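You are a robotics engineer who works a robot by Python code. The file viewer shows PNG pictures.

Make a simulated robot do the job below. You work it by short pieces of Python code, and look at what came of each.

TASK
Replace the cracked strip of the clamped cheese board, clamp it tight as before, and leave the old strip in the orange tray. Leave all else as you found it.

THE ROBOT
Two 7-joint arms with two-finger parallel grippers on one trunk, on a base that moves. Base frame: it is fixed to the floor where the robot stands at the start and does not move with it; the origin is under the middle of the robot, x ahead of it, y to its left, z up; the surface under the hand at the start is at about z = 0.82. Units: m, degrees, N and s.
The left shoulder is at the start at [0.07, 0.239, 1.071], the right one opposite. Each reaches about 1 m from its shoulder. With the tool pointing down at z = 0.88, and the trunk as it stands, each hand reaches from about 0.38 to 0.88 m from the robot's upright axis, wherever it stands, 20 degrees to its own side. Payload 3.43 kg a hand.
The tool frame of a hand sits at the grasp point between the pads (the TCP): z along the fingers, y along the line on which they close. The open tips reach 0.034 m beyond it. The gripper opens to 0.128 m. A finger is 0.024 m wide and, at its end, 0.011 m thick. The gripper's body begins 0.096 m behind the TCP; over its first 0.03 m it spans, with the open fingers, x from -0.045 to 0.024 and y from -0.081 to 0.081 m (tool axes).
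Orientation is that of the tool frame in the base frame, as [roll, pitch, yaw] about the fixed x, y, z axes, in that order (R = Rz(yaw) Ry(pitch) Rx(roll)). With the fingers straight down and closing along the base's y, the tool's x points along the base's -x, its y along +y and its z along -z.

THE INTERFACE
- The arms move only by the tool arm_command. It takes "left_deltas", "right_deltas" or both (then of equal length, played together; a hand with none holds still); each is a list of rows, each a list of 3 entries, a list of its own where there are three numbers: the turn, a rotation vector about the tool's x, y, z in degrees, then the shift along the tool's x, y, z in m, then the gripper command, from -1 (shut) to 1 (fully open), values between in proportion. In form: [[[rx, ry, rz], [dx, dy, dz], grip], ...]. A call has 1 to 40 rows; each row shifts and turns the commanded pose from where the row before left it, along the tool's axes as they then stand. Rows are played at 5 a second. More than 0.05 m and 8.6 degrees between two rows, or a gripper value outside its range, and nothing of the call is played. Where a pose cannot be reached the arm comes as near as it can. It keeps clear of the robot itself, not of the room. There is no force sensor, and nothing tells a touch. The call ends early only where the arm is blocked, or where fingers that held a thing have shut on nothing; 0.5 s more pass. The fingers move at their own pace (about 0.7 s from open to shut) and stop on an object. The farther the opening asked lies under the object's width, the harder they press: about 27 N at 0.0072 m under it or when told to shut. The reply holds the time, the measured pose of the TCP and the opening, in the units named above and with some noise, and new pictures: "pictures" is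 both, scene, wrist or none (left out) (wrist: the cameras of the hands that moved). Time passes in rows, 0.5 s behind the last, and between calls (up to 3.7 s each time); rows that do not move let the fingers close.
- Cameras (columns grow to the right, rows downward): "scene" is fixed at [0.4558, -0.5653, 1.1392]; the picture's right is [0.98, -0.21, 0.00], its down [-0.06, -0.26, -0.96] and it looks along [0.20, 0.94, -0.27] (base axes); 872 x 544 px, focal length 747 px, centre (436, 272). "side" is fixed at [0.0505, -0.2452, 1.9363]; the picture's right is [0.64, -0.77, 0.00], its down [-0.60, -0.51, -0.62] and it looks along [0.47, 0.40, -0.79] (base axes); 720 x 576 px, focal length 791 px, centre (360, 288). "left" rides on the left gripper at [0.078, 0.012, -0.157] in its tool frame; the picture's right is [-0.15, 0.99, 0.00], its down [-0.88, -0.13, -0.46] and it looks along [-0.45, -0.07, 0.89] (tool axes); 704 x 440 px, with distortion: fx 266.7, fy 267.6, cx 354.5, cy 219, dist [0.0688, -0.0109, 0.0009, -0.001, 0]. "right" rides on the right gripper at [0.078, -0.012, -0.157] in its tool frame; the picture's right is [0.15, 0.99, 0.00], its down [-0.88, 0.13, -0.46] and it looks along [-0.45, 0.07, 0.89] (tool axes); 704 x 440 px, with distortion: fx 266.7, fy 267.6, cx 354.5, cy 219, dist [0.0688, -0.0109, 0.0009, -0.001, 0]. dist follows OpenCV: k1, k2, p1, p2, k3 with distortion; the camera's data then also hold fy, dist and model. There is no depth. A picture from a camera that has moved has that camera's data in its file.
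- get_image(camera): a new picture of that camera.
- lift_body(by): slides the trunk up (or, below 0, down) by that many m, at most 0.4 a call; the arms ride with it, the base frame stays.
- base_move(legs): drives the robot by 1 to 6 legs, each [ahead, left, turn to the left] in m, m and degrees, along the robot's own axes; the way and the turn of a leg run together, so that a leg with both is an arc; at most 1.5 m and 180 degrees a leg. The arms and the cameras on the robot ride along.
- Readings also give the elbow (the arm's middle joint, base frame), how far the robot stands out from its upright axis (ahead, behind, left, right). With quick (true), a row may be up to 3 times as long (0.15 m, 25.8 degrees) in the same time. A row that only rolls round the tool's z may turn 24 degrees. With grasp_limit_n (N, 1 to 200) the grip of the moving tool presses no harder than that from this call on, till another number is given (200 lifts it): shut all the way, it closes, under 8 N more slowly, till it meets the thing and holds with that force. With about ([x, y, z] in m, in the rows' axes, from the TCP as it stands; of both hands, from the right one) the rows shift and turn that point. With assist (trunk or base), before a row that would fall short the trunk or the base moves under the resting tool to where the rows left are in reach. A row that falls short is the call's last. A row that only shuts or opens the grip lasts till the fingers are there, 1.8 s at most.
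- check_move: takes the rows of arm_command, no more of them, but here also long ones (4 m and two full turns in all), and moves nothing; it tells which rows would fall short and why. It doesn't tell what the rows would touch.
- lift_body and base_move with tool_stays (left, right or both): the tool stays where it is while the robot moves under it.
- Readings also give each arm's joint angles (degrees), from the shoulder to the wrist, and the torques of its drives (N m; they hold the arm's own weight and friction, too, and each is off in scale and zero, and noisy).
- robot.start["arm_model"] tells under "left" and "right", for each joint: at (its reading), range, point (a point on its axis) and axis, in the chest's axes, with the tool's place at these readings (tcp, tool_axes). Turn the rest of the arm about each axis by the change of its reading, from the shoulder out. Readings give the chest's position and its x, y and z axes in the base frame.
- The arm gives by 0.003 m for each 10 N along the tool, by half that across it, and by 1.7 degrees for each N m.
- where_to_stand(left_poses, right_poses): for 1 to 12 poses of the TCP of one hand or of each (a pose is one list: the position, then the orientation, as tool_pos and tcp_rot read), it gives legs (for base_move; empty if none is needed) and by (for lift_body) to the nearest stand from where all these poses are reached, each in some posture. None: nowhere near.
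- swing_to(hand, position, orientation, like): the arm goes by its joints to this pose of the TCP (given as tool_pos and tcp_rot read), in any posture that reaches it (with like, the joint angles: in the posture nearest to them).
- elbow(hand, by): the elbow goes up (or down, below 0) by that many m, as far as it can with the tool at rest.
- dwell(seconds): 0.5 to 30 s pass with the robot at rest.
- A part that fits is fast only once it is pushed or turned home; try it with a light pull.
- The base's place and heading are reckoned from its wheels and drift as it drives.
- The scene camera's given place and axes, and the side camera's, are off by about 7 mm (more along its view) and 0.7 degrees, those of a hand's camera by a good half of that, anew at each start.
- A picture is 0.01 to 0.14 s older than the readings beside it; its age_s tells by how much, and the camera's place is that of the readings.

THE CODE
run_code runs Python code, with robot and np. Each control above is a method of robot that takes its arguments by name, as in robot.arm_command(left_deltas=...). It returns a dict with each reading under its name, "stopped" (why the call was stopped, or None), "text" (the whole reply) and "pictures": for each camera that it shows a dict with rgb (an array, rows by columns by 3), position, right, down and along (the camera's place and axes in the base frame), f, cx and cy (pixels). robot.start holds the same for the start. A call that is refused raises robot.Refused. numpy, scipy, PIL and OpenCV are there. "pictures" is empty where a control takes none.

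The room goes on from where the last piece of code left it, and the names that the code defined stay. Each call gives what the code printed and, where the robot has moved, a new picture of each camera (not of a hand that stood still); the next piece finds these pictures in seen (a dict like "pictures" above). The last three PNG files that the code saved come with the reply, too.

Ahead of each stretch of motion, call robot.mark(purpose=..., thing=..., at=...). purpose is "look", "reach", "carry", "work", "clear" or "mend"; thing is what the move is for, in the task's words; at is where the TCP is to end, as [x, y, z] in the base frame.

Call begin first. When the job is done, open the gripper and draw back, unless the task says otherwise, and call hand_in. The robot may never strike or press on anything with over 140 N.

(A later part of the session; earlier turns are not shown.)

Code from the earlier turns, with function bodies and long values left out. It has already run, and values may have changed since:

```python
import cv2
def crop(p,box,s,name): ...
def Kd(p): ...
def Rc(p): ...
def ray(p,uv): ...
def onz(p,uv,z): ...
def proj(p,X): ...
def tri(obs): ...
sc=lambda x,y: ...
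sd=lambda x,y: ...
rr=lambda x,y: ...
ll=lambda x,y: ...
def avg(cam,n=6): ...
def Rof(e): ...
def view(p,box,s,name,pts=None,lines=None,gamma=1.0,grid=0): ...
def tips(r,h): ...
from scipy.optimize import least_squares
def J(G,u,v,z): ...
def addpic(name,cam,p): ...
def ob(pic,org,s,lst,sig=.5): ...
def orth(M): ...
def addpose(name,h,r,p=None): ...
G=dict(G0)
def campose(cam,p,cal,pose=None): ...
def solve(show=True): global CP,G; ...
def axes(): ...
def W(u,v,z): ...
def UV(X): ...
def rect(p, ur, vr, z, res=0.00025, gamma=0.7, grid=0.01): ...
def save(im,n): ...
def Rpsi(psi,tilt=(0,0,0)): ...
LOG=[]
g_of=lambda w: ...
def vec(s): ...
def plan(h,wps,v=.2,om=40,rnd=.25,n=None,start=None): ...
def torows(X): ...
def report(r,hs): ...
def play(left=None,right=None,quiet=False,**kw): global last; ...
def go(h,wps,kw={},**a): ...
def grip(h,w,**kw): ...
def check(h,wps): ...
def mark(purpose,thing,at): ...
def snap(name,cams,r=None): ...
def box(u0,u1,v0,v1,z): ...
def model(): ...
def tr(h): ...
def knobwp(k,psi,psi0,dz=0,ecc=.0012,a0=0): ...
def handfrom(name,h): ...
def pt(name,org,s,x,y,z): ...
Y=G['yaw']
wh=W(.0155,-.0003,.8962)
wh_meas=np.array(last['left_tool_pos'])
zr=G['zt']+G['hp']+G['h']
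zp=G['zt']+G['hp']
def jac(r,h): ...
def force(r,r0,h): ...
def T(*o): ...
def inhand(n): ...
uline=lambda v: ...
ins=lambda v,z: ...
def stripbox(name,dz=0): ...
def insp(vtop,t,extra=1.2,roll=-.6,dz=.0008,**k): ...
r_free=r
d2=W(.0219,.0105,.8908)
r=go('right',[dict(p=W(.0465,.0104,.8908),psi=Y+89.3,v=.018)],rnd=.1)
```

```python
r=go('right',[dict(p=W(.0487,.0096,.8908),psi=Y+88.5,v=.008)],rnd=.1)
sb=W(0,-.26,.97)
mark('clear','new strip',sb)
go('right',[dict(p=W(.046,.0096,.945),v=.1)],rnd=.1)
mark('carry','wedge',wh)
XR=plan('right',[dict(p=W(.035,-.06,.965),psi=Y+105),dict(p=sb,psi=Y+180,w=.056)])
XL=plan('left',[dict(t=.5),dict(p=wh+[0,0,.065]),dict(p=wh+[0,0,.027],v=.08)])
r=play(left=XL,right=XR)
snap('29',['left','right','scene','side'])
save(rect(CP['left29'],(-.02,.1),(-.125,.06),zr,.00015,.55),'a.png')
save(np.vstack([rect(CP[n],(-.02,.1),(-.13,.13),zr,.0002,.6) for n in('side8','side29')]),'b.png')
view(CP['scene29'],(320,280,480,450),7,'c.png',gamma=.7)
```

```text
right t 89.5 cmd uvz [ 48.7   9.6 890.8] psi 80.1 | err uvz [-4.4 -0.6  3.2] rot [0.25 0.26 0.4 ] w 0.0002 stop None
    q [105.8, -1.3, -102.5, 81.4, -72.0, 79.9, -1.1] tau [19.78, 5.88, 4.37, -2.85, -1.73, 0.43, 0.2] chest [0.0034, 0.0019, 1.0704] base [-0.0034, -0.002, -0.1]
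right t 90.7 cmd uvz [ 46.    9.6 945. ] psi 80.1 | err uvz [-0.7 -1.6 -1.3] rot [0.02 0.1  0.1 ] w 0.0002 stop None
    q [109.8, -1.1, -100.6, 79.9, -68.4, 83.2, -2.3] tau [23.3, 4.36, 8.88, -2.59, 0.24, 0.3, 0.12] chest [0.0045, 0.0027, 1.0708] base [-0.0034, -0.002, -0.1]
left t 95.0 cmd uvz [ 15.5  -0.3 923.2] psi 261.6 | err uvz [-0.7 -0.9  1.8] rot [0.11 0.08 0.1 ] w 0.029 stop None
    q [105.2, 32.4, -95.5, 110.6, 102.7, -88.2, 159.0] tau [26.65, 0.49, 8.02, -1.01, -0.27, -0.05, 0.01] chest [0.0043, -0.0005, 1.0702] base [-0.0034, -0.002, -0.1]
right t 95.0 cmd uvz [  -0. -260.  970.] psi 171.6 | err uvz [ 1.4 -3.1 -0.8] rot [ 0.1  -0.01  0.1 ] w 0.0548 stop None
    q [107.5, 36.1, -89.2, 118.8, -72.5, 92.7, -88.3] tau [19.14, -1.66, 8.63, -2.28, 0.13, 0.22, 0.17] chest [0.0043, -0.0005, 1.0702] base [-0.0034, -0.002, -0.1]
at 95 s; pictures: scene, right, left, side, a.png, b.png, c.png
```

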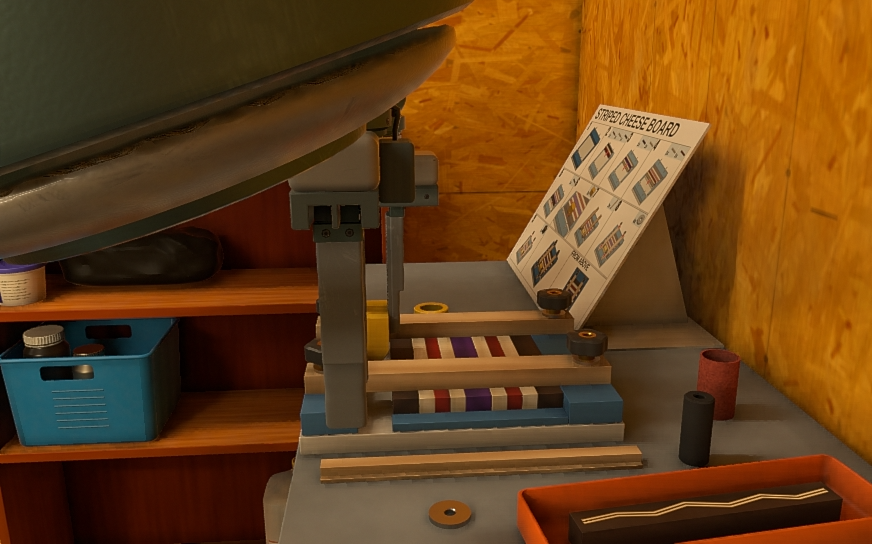

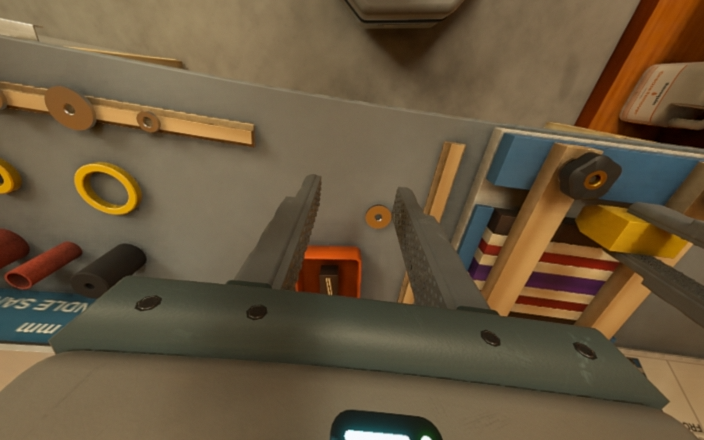

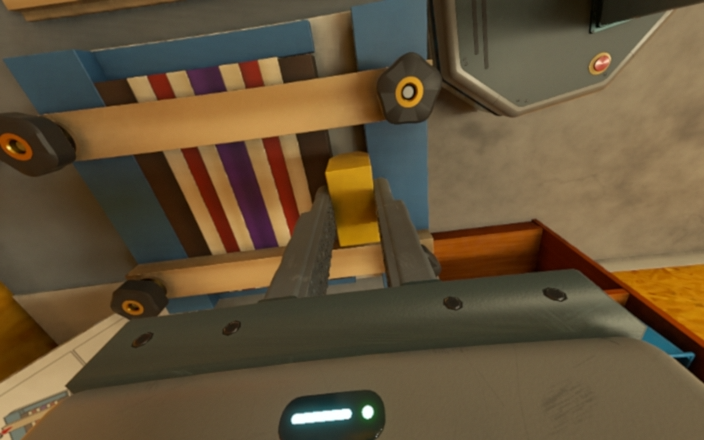

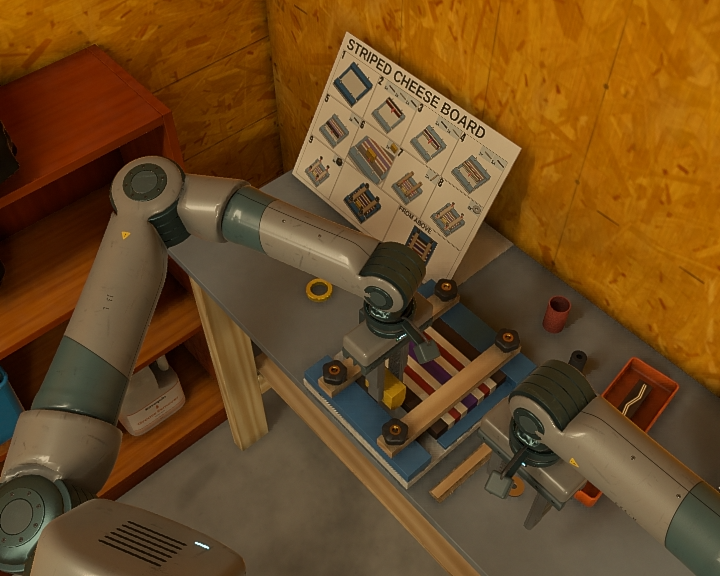

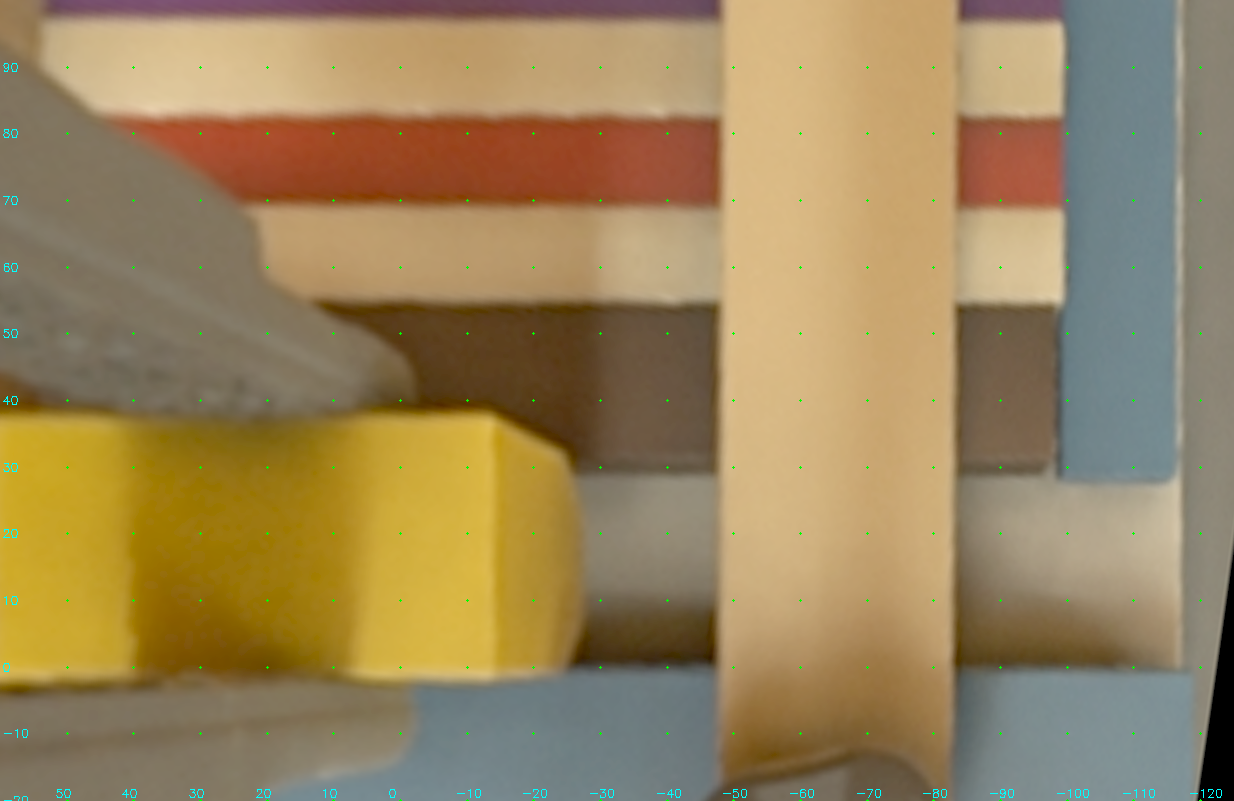

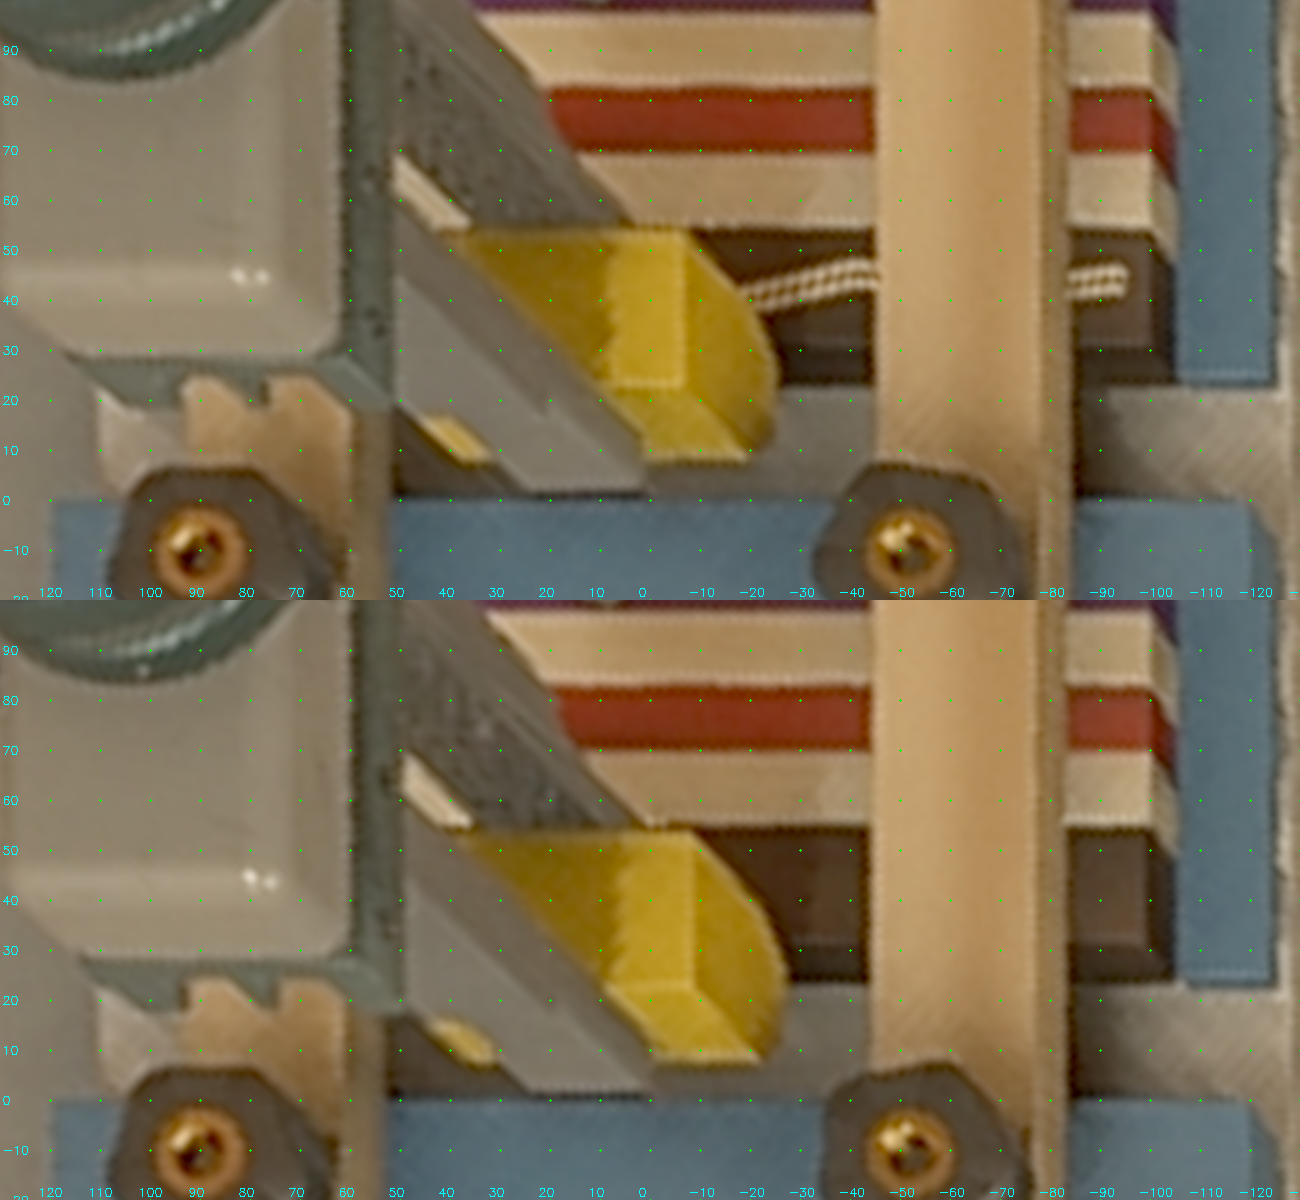

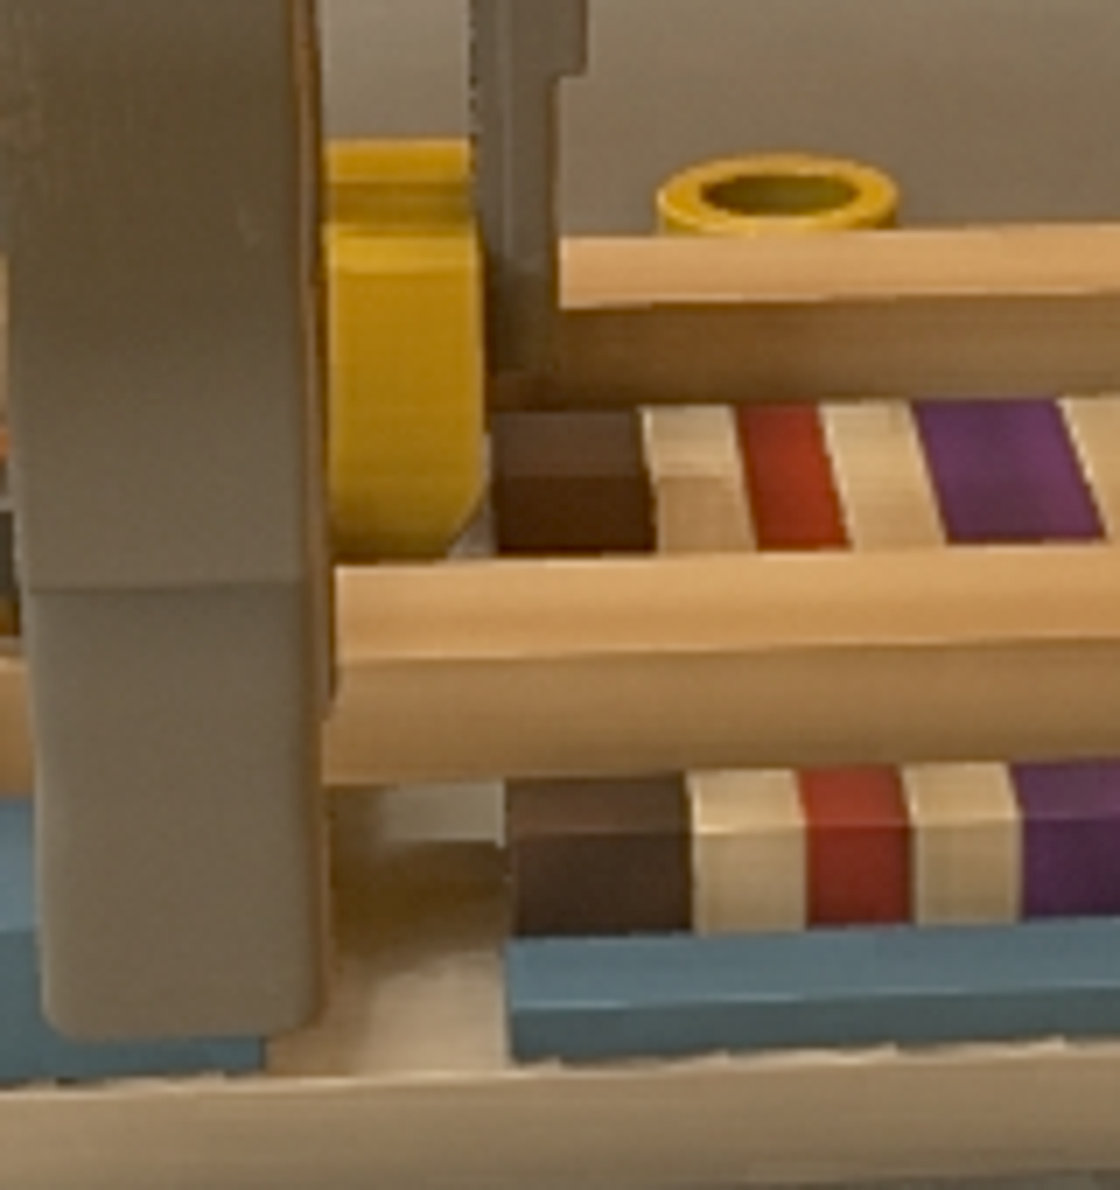

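```python
rl_free=last
print(UV(wh_meas)*1000)
mark('work','wedge',wh)
r=go('left',[dict(p=W(.0159,.0012,.912),v=.035),dict(p=W(.0159,.0012,.8935),v=.02)],rnd=.12)
print(force(r,rl_free,'left'),UV(r['left_tool_pos'])*1000)
snap('30',['left','scene','side'])
def cmp(names,box,s,fn,gamma=.7,ax=1):
    ims=[cv2.resize((255*(CP[n]['rgb'][box[1]:box[3],box[0]:box[2]]/255.)**gamma).astype(np.uint8),None,fx=s,fy=s,interpolation=cv2.INTER_CUBIC) for n in names]
    save(np.concatenate(ims,ax),fn)
cmp(['left7','left30'],(280,100,420,270),5,'a.png')
cmp(['scene0','scene30'],(350,310,420,380),10,'b.png')
cmp(['side7','side30'],(350,360,420,430),10,'c.png')
```

```text
[ 15.1734   0.6126 896.3   ]
left t 96.8 cmd uvz [ 15.9   1.2 893.5] psi 261.6 | err uvz [-0.9 -0.3  2.7] rot [ 0.06 -0.31  0.1 ] w 0.029 stop None
    q [102.6, 33.0, -96.7, 111.9, 99.3, -86.3, 159.7] tau [24.02, -0.16, 6.59, 0.95, 0.72, -0.59, 0.19] chest [0.0047, -0.0008, 1.0703] base [-0.0033, -0.002, -0.1]
[-4.4  0.3 -3.4] [ 15.0306   0.8947 896.2   ]
at 97 s; pictures: scene, left, side, a.png, b.png, c.png
```

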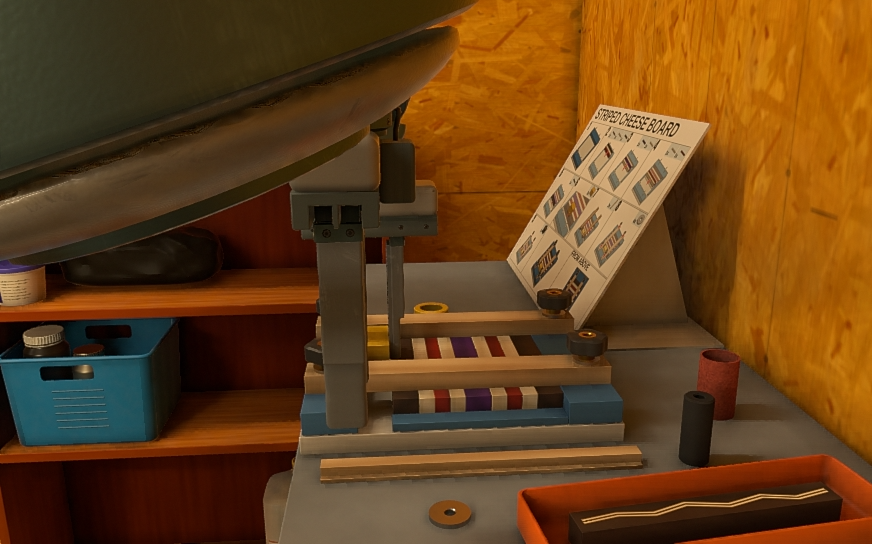

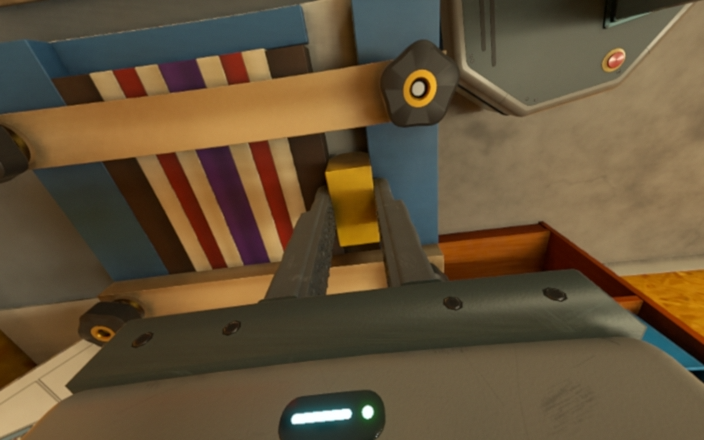

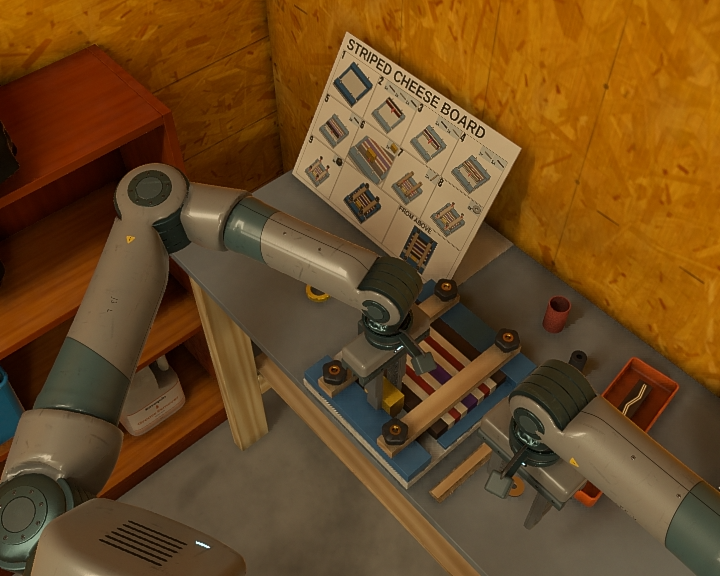

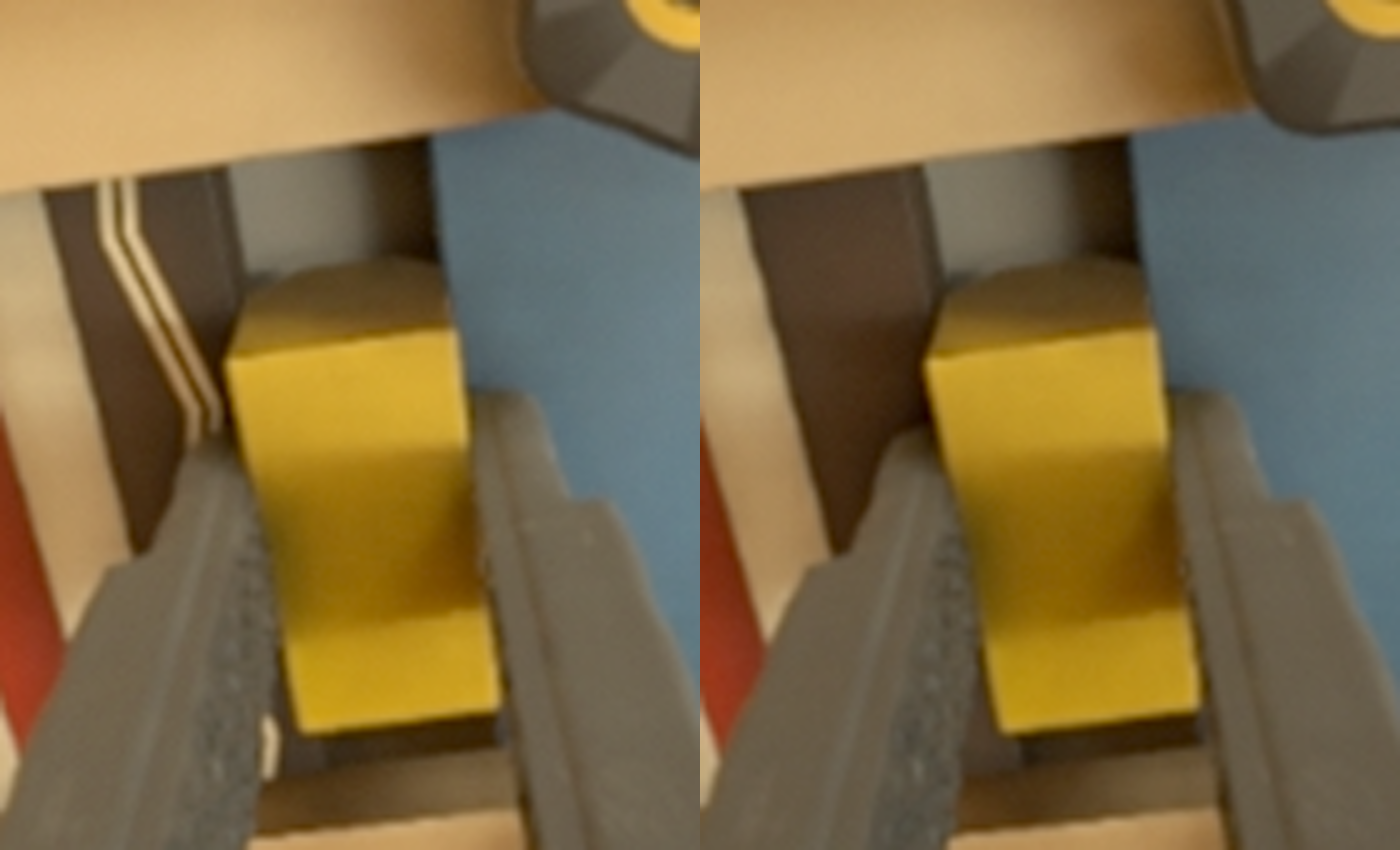

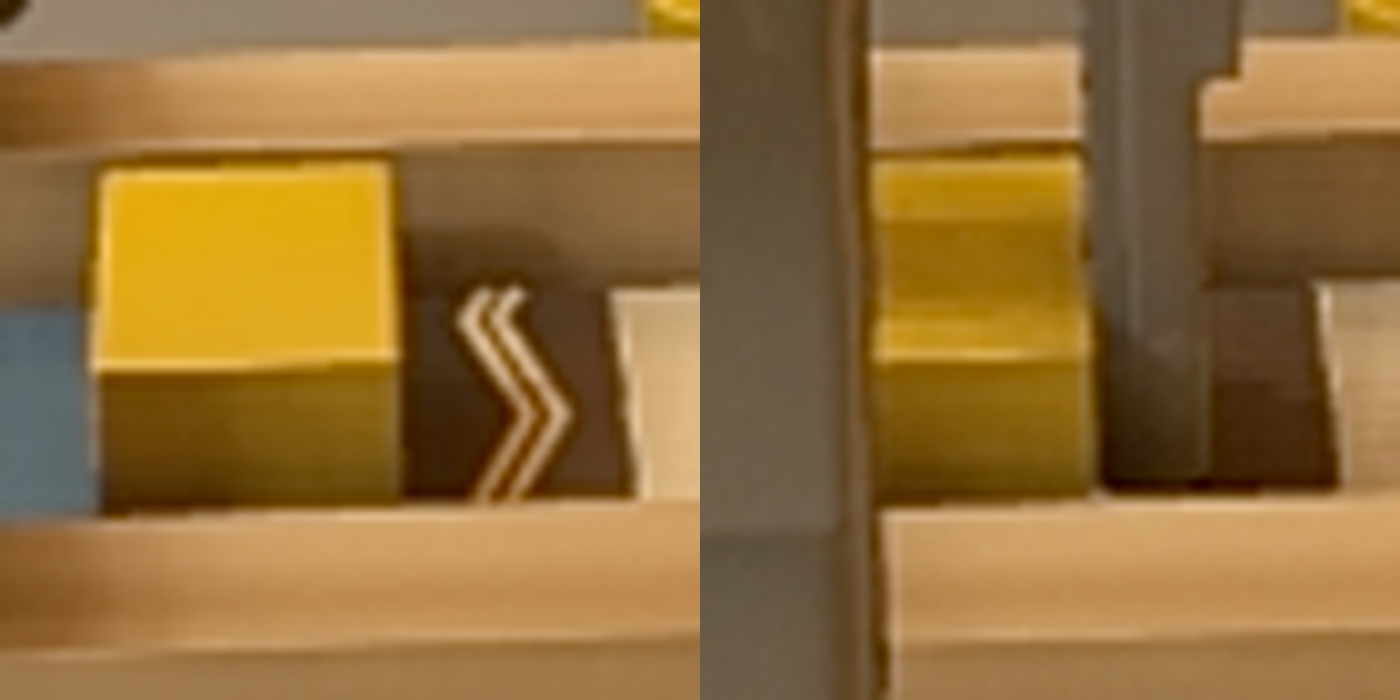

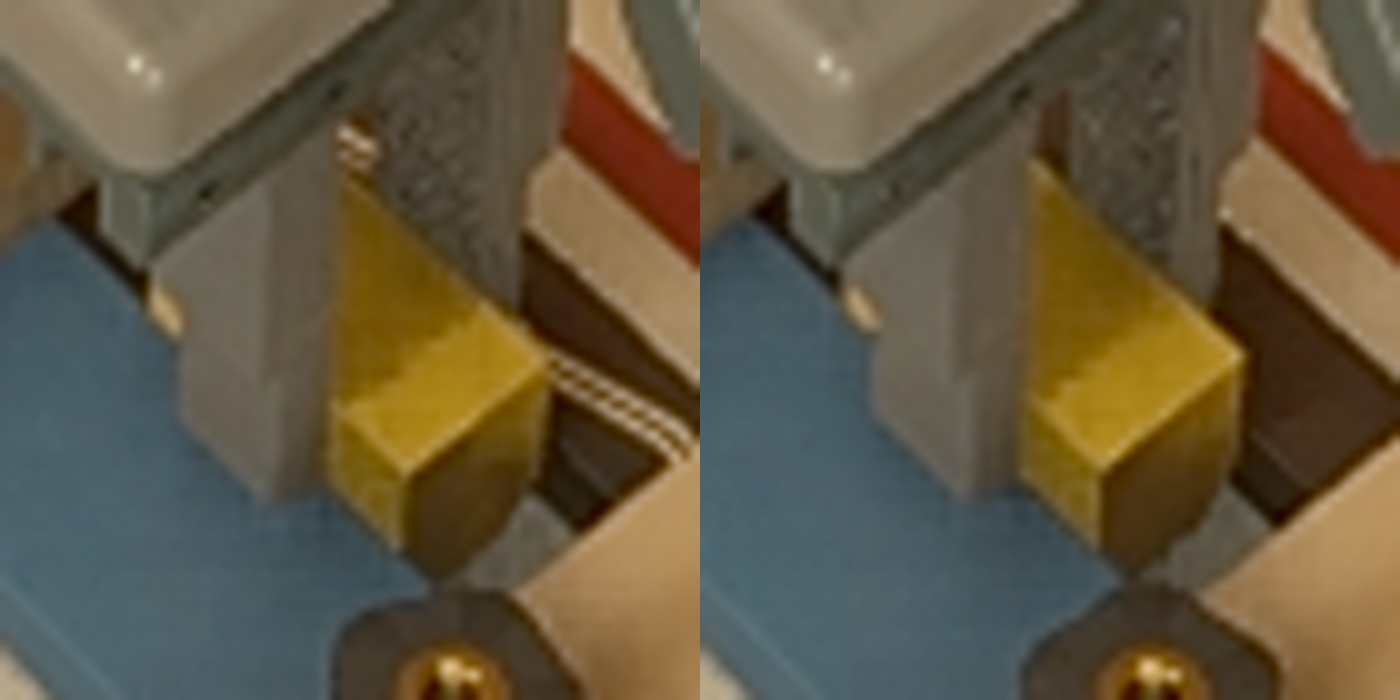

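```python
r=go('left',[dict(p=W(.0166,.0009,.887),v=.015),dict(t=.2)],rnd=.1)
print(force(r,rl_free,'left'),UV(r['left_tool_pos'])*1000)
snap('31',['left','scene'])
r=go('left',[dict(p=W(.0163,.0009,.8978),v=.018)],rnd=.12)
print(force(r,rl_free,'left'),UV(r['left_tool_pos'])*1000)
snap('32',['left','scene'])
cmp(['scene0','scene30','scene31','scene32'],(360,315,400,375),9,'b.png')
cmp(['left31','left32'],(280,100,420,270),5,'a.png')
```

```text
left t 97.9 cmd uvz [ 16.6   0.9 887. ] psi 261.6 | err uvz [-1.5  0.   9. ] rot [ 0.06 -0.31  0.1 ] w 0.029 stop None
    q [103.3, 32.8, -97.7, 111.5, 99.7, -85.5, 159.2] tau [16.58, -2.36, 1.58, 0.33, 0.24, 0.3, 0.19] chest [0.0038, -0.0002, 1.0708] base [-0.0034, -0.002, -0.1]
[ -0.8  -2.3 -20.2] [ 15.1295   0.9094 896.    ]
left t 99.1 cmd uvz [ 16.3   0.9 897.8] psi 261.6 | err uvz [-0.9  0.2 -1.1] rot [0.13 0.18 0.1 ] w 0.029 stop None
    q [103.4, 32.8, -97.6, 111.5, 100.2, -85.8, 159.2] tau [27.88, -0.94, 7.89, -0.63, 0.03, -0.22, -0.06] chest [0.0057, 0.0001, 1.0696] base [-0.0034, -0.002, -0.1]
[-1.3 -0.2  1.9] [ 15.4117   1.0521 896.7   ]
at 99 s; pictures: scene, side, b.png, a.png
```

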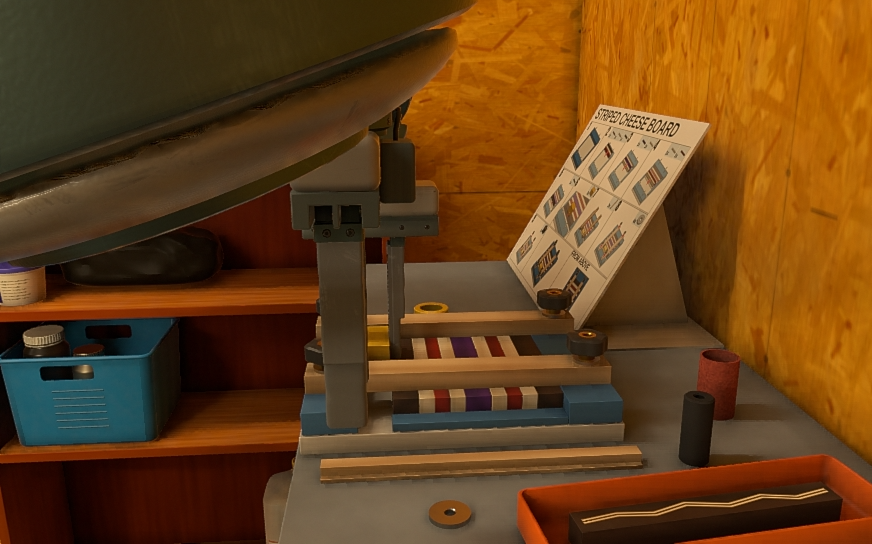

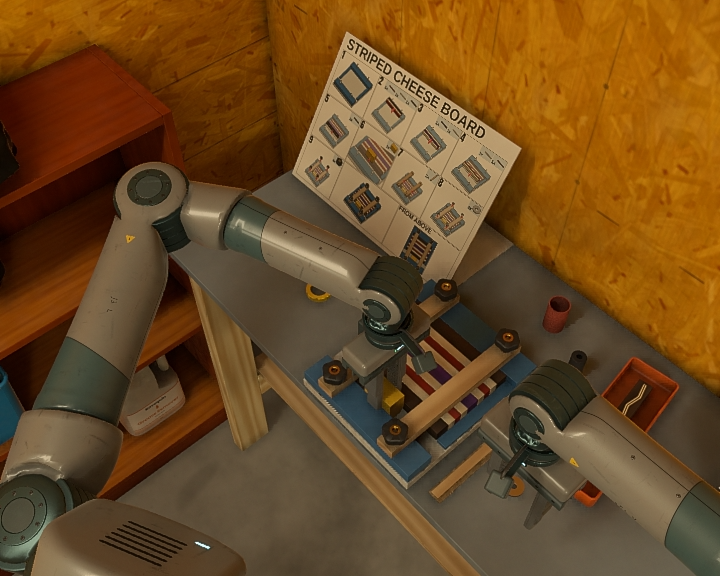

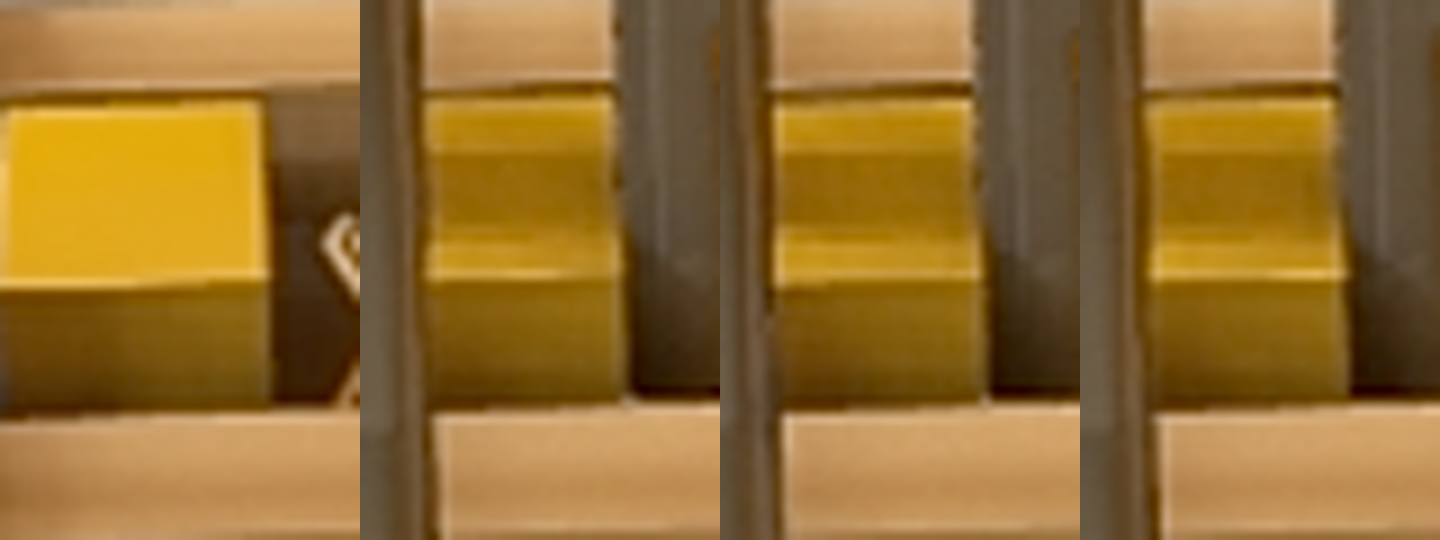

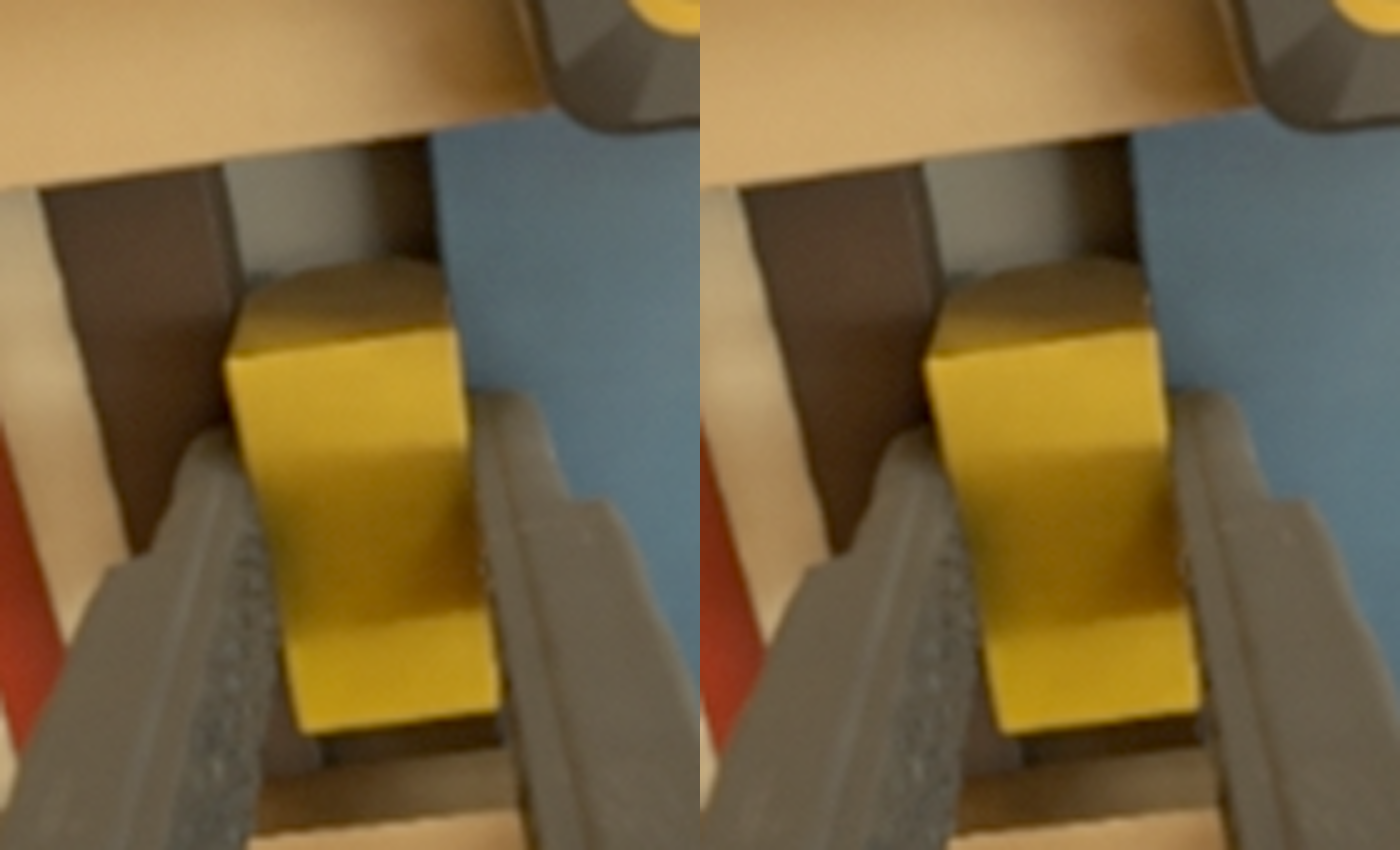

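```python
r=go('left',[dict(p=W(.0163,.0009,.8995),v=.006)],rnd=.1)
print(force(r,rl_free,'left'),UV(r['left_tool_pos'])*1000)
snap('33',['left','scene'])
cmp(['scene0','scene31','scene32','scene33'],(360,315,400,375),9,'b.png')
```

```text
left t 99.9 cmd uvz [ 16.3   0.9 899.5] psi 261.6 | err uvz [-2.  -0.5 -2.8] rot [ 0.3  -0.04  0.  ] w 0.029 stop None
    q [103.5, 32.7, -97.4, 111.4, 100.3, -86.0, 159.3] tau [26.58, -0.86, 7.92, -0.89, -0.02, -0.19, 0.16] chest [0.0056, 0.0001, 1.0699] base [-0.0034, -0.002, -0.1]
[-1.  -0.2  0.1] [ 14.2977   0.3821 896.7   ]
at 100 s; pictures: scene, side, b.png
```

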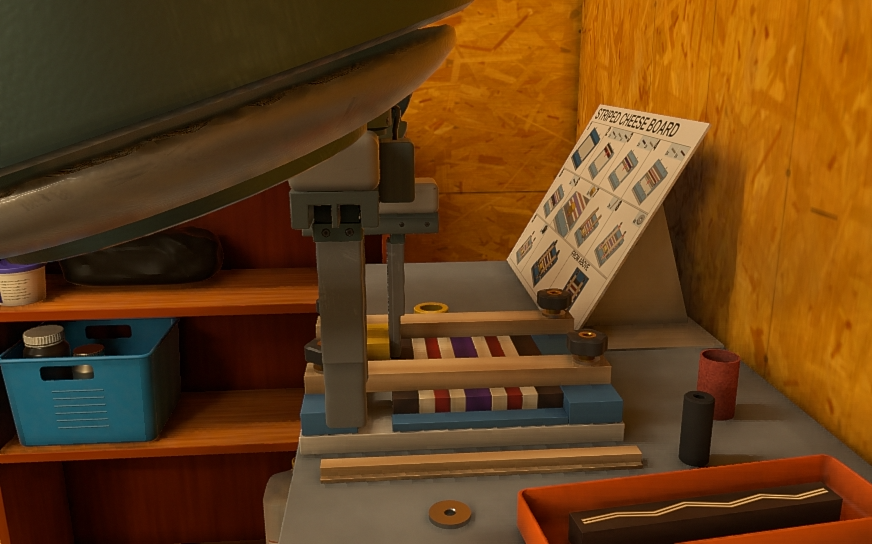

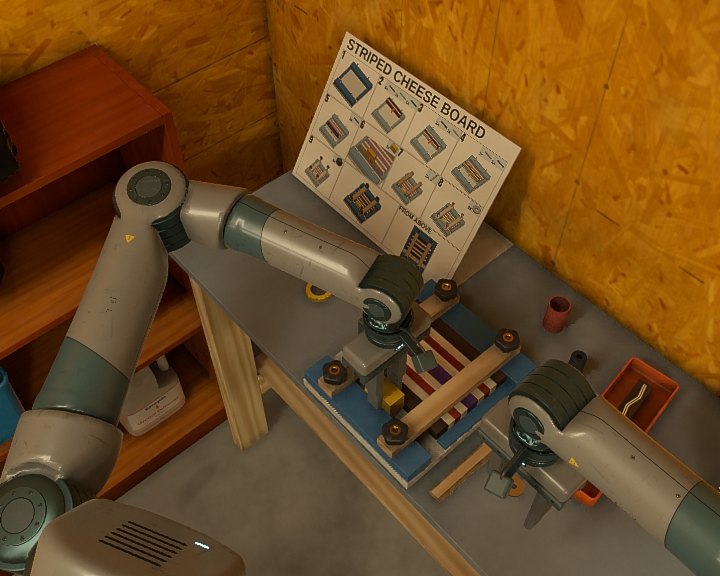

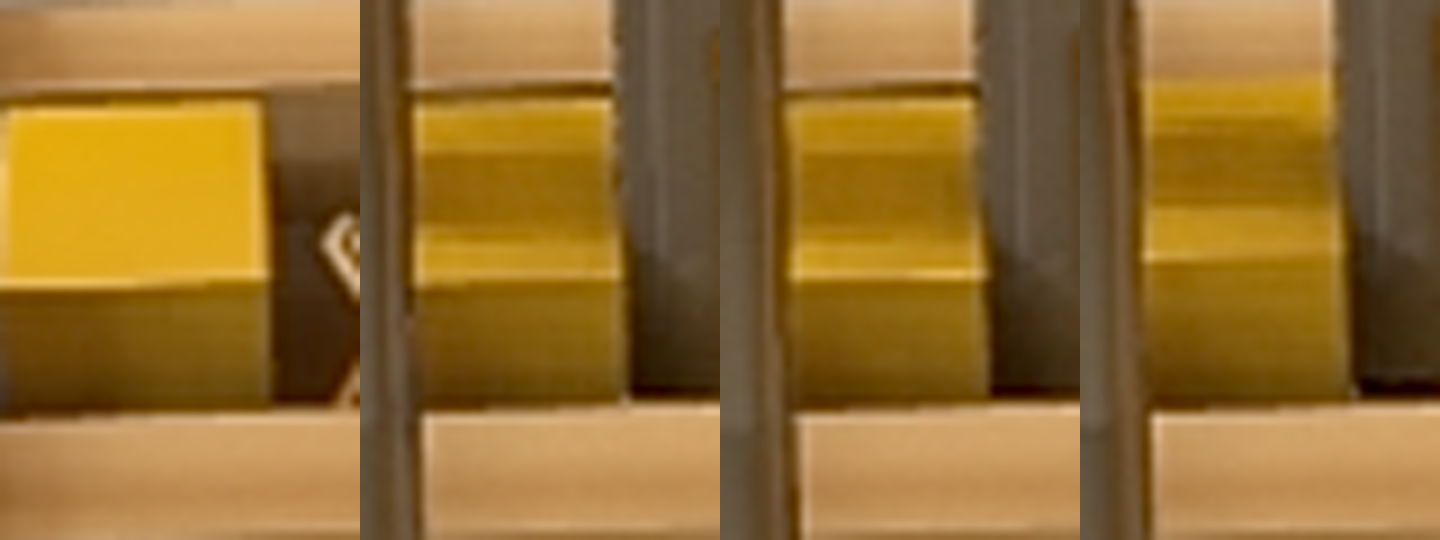

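```python
def shift(a,b,c,hw=14):
    A=cv2.cvtColor(CP[a]['rgb'],cv2.COLOR_RGB2GRAY).astype('f4');B=cv2.cvtColor(CP[b]['rgb'],cv2.COLOR_RGB2GRAY).astype('f4')
    x,y=c;y0=max(0,y-hw);x0=max(0,x-hw);t=A[y0:y+hw,x0:x+hw];M=np.array([[1,0,x0],[0,1,y0]],'f4')
    try: cc,M=cv2.findTransformECC(t,B,M,cv2.MOTION_TRANSLATION,(3,100,1e-5),None,3)
    except Exception: return np.array([np.nan]*2)
    return (M[:,2]-[x0,y0]).round(2)
for b in('left8','left30','left31','left32','left33'):
    print(b,'wedge',shift('left7',b,(329,172),8),shift('left7',b,(378,242),8),'jig',*[shift('left7',b,c) for c in((301,12),(421,91),(28,44),(101,335),(140,278))],'far',shift('left7',b,(542,224)))
for b in('scene30','scene31','scene32','scene33'): print(b,shift('scene0',b,(382,346),6),shift('scene0',b,(380,328),4))
for s,r_,X in LOG:
    if 'left' in X: print(r_['time'],(UV(s['left']['p'])*1000).round(1),(UV(r_['left_tool_pos'])*1000).round(1),r_['left_joint torques'])
for n in('left7','left30','left31','left32','left33'): print(n,handfrom(n,'left'))
p=seen['left'] if False else None
import glob;print(len(glob.glob('pics/*')))
```

```text
left8 wedge [ 0.36 -0.23] [nan nan] jig [ 6.7  10.22] [nan nan] [-5.09 11.88] [ 24.29 -22.32] [nan nan] far [-5.1  -3.44]
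left30 wedge [-0.27 -0.09] [-0.04 -0.04] jig [-0.67 -2.1 ] [-0.87 -2.5 ] [ 0.99 -0.98] [ 1.37 -2.47] [ 8.32 -2.69] far [ 2.02 -0.62]
left31 wedge [-0.27 -0.02] [-0.07  0.01] jig [-1.13 -2.56] [-0.6  -2.85] [ 0.18 -1.42] [ 0.47 -1.88] [ 0.35 -1.47] far [ 2.22 -0.26]
left32 wedge [-0.3  -0.08] [-0.01  0.01] jig [-0.88 -2.56] [-0.1 -3.1] [-0.79 -1.55] [-0.42 -1.07] [-8.32  0.17] far [ 0.11 -0.39]
left33 wedge [-0.3  -0.37] [ 0.03 -0.16] jig [ 0.13 -1.11] [-1.28 -2.65] [ 4.31 -0.82] [ 3.2  -4.09] [-2.79 -2.19] far [-0.28 -0.72]
scene30 [-7.31  0.43] [-0.38 -0.54]
scene31 [-9.38  0.52] [-5.96 -0.21]
scene32 [-7.4   0.45] [-0.32 -0.5 ]
scene33 [-8.25 -1.85] [nan nan]
20.0 [-27.1  67.6 960. ] [-28.1  67.6 959.3] [25.78, -0.77, 7.46, -0.63, -0.23, -0.07, -0.03]
22.2 [-26.2  67.7 917.8] [-26.7  67.1 919.2] [25.88, -0.24, 7.5, 0.06, -0.14, -0.18, 0.11]
23.1 [-26.2  67.7 917.8] [-28.6  66.9 919.3] [25.23, 0.24, 7.92, -1.59, -1.01, 0.03, 0.0]
28.5 [-28.6  67.7 918.4] [-26.8  69.7 919.5] [21.55, -2.14, 5.13, 2.15, 1.6, -0.36, 0.11]
31.9 [ 15.5  -0.3 896.2] [ 15.    0.2 895.6] [26.02, -0.05, 7.45, -0.06, -0.31, -0.04, 0.18]
32.9 [ 15.5  -0.3 896.2] [ 15.2   0.6 896.3] [26.66, -0.01, 7.61, -0.77, -0.04, -0.42, 0.04]
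34.7 [ 15.5  -0.3 926.2] [ 14.4  -0.8 926.2] [27.54, -0.16, 8.36, -1.54, -0.11, -0.16, 0.07]
39.5 [ 15.5 290.  975. ] [ 14.8 289.6 974.8] [23.31, -4.97, 8.33, -0.36, -0.17, -0.25, 0.18]
95.0 [ 15.5  -0.3 923.2] [ 14.8  -1.2 925. ] [26.65, 0.49, 8.02, -1.01, -0.27, -0.05, 0.01]
96.8 [ 15.9   1.2 893.5] [ 15.    0.9 896.2] [24.02, -0.16, 6.59, 0.95, 0.72, -0.59, 0.19]
97.9 [ 16.6   0.9 887. ] [ 15.1   0.9 896. ] [16.58, -2.36, 1.58, 0.33, 0.24, 0.3, 0.19]
99.1 [ 16.3   0.9 897.8] [ 15.4   1.1 896.7] [27.88, -0.94, 7.89, -0.63, 0.03, -0.22, -0.06]
99.9 [ 16.3   0.9 899.5] [ 14.3   0.4 896.7] [26.58, -0.86, 7.92, -0.89, -0.02, -0.19, 0.16]
left7 [ 15.2434  -1.1882 895.5462]
left30 [ 14.6615   0.65   896.4382]
left31 [ 14.6715   0.5979 896.3612]
left32 [ 16.2733  -0.1563 896.4642]
left33 [ 14.9388   0.3966 899.8051]
504
at 100 s; pictures: none, as the robot has not moved
```

```python
mark('work','wedge',wh)
r=go('left',[dict(p=W(.0163,0,.927),v=.06),dict(t=.2),dict(p=W(.0163,-.0006,.8985),v=.04)],rnd=.12)
print(force(r,rl_free,'left'),UV(r['left_tool_pos'])*1000)
snap('34',['left','scene','side'])
def relpose(b,a='left7'):
    # camera pose of picture b from static jig features seen in a; gives the wedge centre's shift
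    fe=[((301,12),zp+G['sh']),((421,91),G['zt']+G['kz']),((28,44),zr),((101,335),G['zt']+G['kz']),((307,43),zp+G['sh']),((50,78),zr),((163,66),zr)]
    X=[];uv=[]
    for c,z in fe:
        P=onz(CP[a],c,z);g=proj(CP[b],P)[0]-c
        A=cv2.cvtColor(CP[a]['rgb'],cv2.COLOR_RGB2GRAY).astype('f4');B=cv2.cvtColor(CP[b]['rgb'],cv2.COLOR_RGB2GRAY).astype('f4')
        hw=12 if c!=(421,91) else 20
        x0,y0=max(0,c[0]-hw),max(0,c[1]-hw);M=np.array([[1,0,x0+g[0]],[0,1,y0+g[1]]],'f4')
        try: cc,M=cv2.findTransformECC(A[y0:c[1]+hw,x0:c[0]+hw],B,M,cv2.MOTION_TRANSLATION,(3,100,1e-5),None,3)
        except Exception: continue
        if cc>.9: X.append(P);uv.append(np.array(c)+M[:,2]-[x0,y0])
    cam=lambda x:campose('left',CP[a],x)
    o=least_squares(lambda x:(proj(cam(x),X)-uv).ravel(),np.zeros(6),loss='soft_l1',f_scale=.3)
    q=cam(o.x);Pw=W(.0155,0,.861);Pn=q['position']+Rc(q).T@(Rc(CP[a])@(Pw-CP[a]['position']))
    return ((UV(Pn)-UV(Pw))*1000).round(2),np.degrees(o.x[:3]).round(2),len(X),np.abs(o.fun).max().round(2)
for n in('left30','left31','left32','left33','left34'): print(n,relpose(n))
```

```text
left t 102.1 cmd uvz [ 16.3  -0.6 898.5] psi 261.6 | err uvz [-1.3 -1.  -0.4] rot [0.21 0.07 0.  ] w 0.029 stop None
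    q [103.2, 32.6, -97.0, 111.4, 100.2, -86.3, 159.5] tau [26.31, 0.41, 7.77, -0.78, -0.21, -0.11, 0.17] chest [0.0055, 0.0001, 1.0699] base [-0.0034, -0.002, -0.1]
[-0.3  0.1 -0.6] [ 15.0003  -1.6369 898.1   ]
left30 (array([-0.04,  1.13,  0.59]), array([0.14, 0.28, 0.01]), 7, np.float64(0.78))
left31 (array([-0.02,  1.25, -0.16]), array([0.05, 0.35, 0.04]), 7, np.float64(0.62))
left32 (array([ 0.09,  1.26, -0.42]), array([-0.06,  0.23, -0.01]), 7, np.float64(0.4))
left33 (array([0.06, 1.06, 2.89]), array([ 0.03,  0.07, -0.08]), 7, np.float64(0.2))
left34 (array([ 0.02, -0.21,  4.04]), array([ 0.07, -0.31, -0.17]), 7, np.float64(0.4))
at 102 s; pictures: scene, side
```

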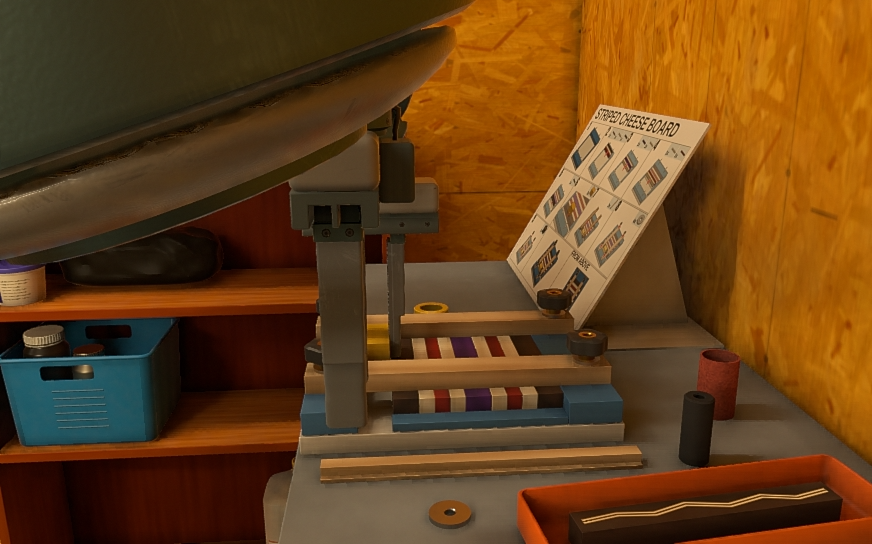

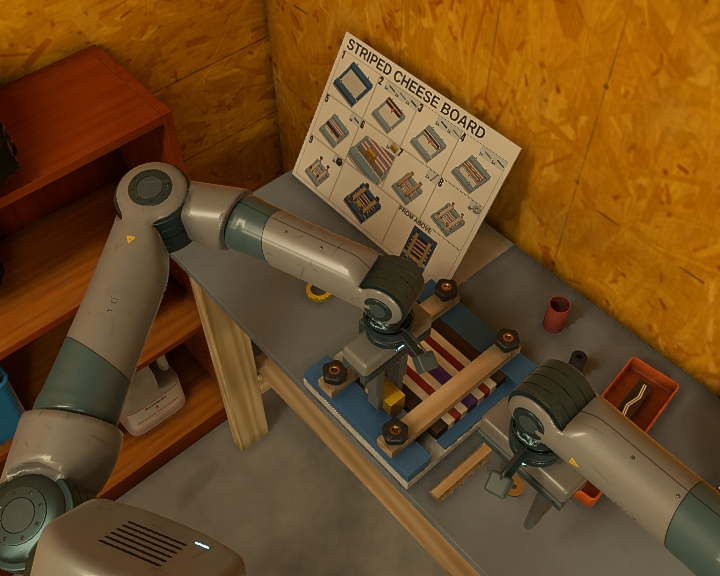

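```python
rl_free=last
r=go('left',[dict(p=W(.0163,-.0005,.8845),v=.015),dict(t=.3)],rnd=.1)
print(force(r,rl_free,'left'),UV(r['left_tool_pos'])*1000)
snap('35',['left','scene']);print(relpose('left35'))
r=go('left',[dict(p=W(.0163,-.0005,.8983),v=.018)],rnd=.12)
print(force(r,rl_free,'left'),UV(r['left_tool_pos'])*1000)
snap('36',['left','scene']);print(relpose('left36'))
cmp(['scene0','scene34','scene35','scene36'],(360,315,400,375),9,'b.png')
for b in('left35','left36'): print(shift('left7',b,(329,172),8),shift('left7',b,(378,242),8))
```

```text
left t 103.7 cmd uvz [ 16.3  -0.5 884.5] psi 261.6 | err uvz [-1.7 -0.6 10.6] rot [ 0.27 -0.24  0.1 ] w 0.029 stop None
    q [102.7, 32.4, -97.0, 111.2, 99.6, -86.1, 159.5] tau [14.95, -2.95, 0.97, 0.16, -0.27, 0.98, -0.01] chest [0.0018, -0.0001, 1.0696] base [-0.0034, -0.0019, -0.1]
[  2.   -4.1 -23.8] [ 14.6158  -1.0872 895.1   ]
(array([ 0.09, -0.37,  0.15]), array([0.16, 0.01, 0.05]), 7, np.float64(1.17))
left t 105.2 cmd uvz [ 16.3  -0.5 898.3] psi 261.6 | err uvz [-1.7 -0.5 -1.9] rot [ 0.07 -0.21  0.  ] w 0.0292 stop None
    q [103.0, 32.7, -96.7, 111.7, 99.9, -86.3, 159.6] tau [27.77, 0.27, 7.48, 0.37, 0.37, -0.41, 0.24] chest [0.0049, -0.0003, 1.0697] base [-0.0033, -0.0021, -0.1]
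[-2.7  0.3  2.6] [ 14.6012  -0.9882 896.4   ]
(array([ 0.01, -0.14,  2.32]), array([ 0.01, -0.01, -0.11]), 7, np.float64(0.39))
[-0.33  0.08] [0.13 0.18]
[-0.32  0.07] [0.08 0.32]
at 105 s; pictures: scene, side, b.png
```

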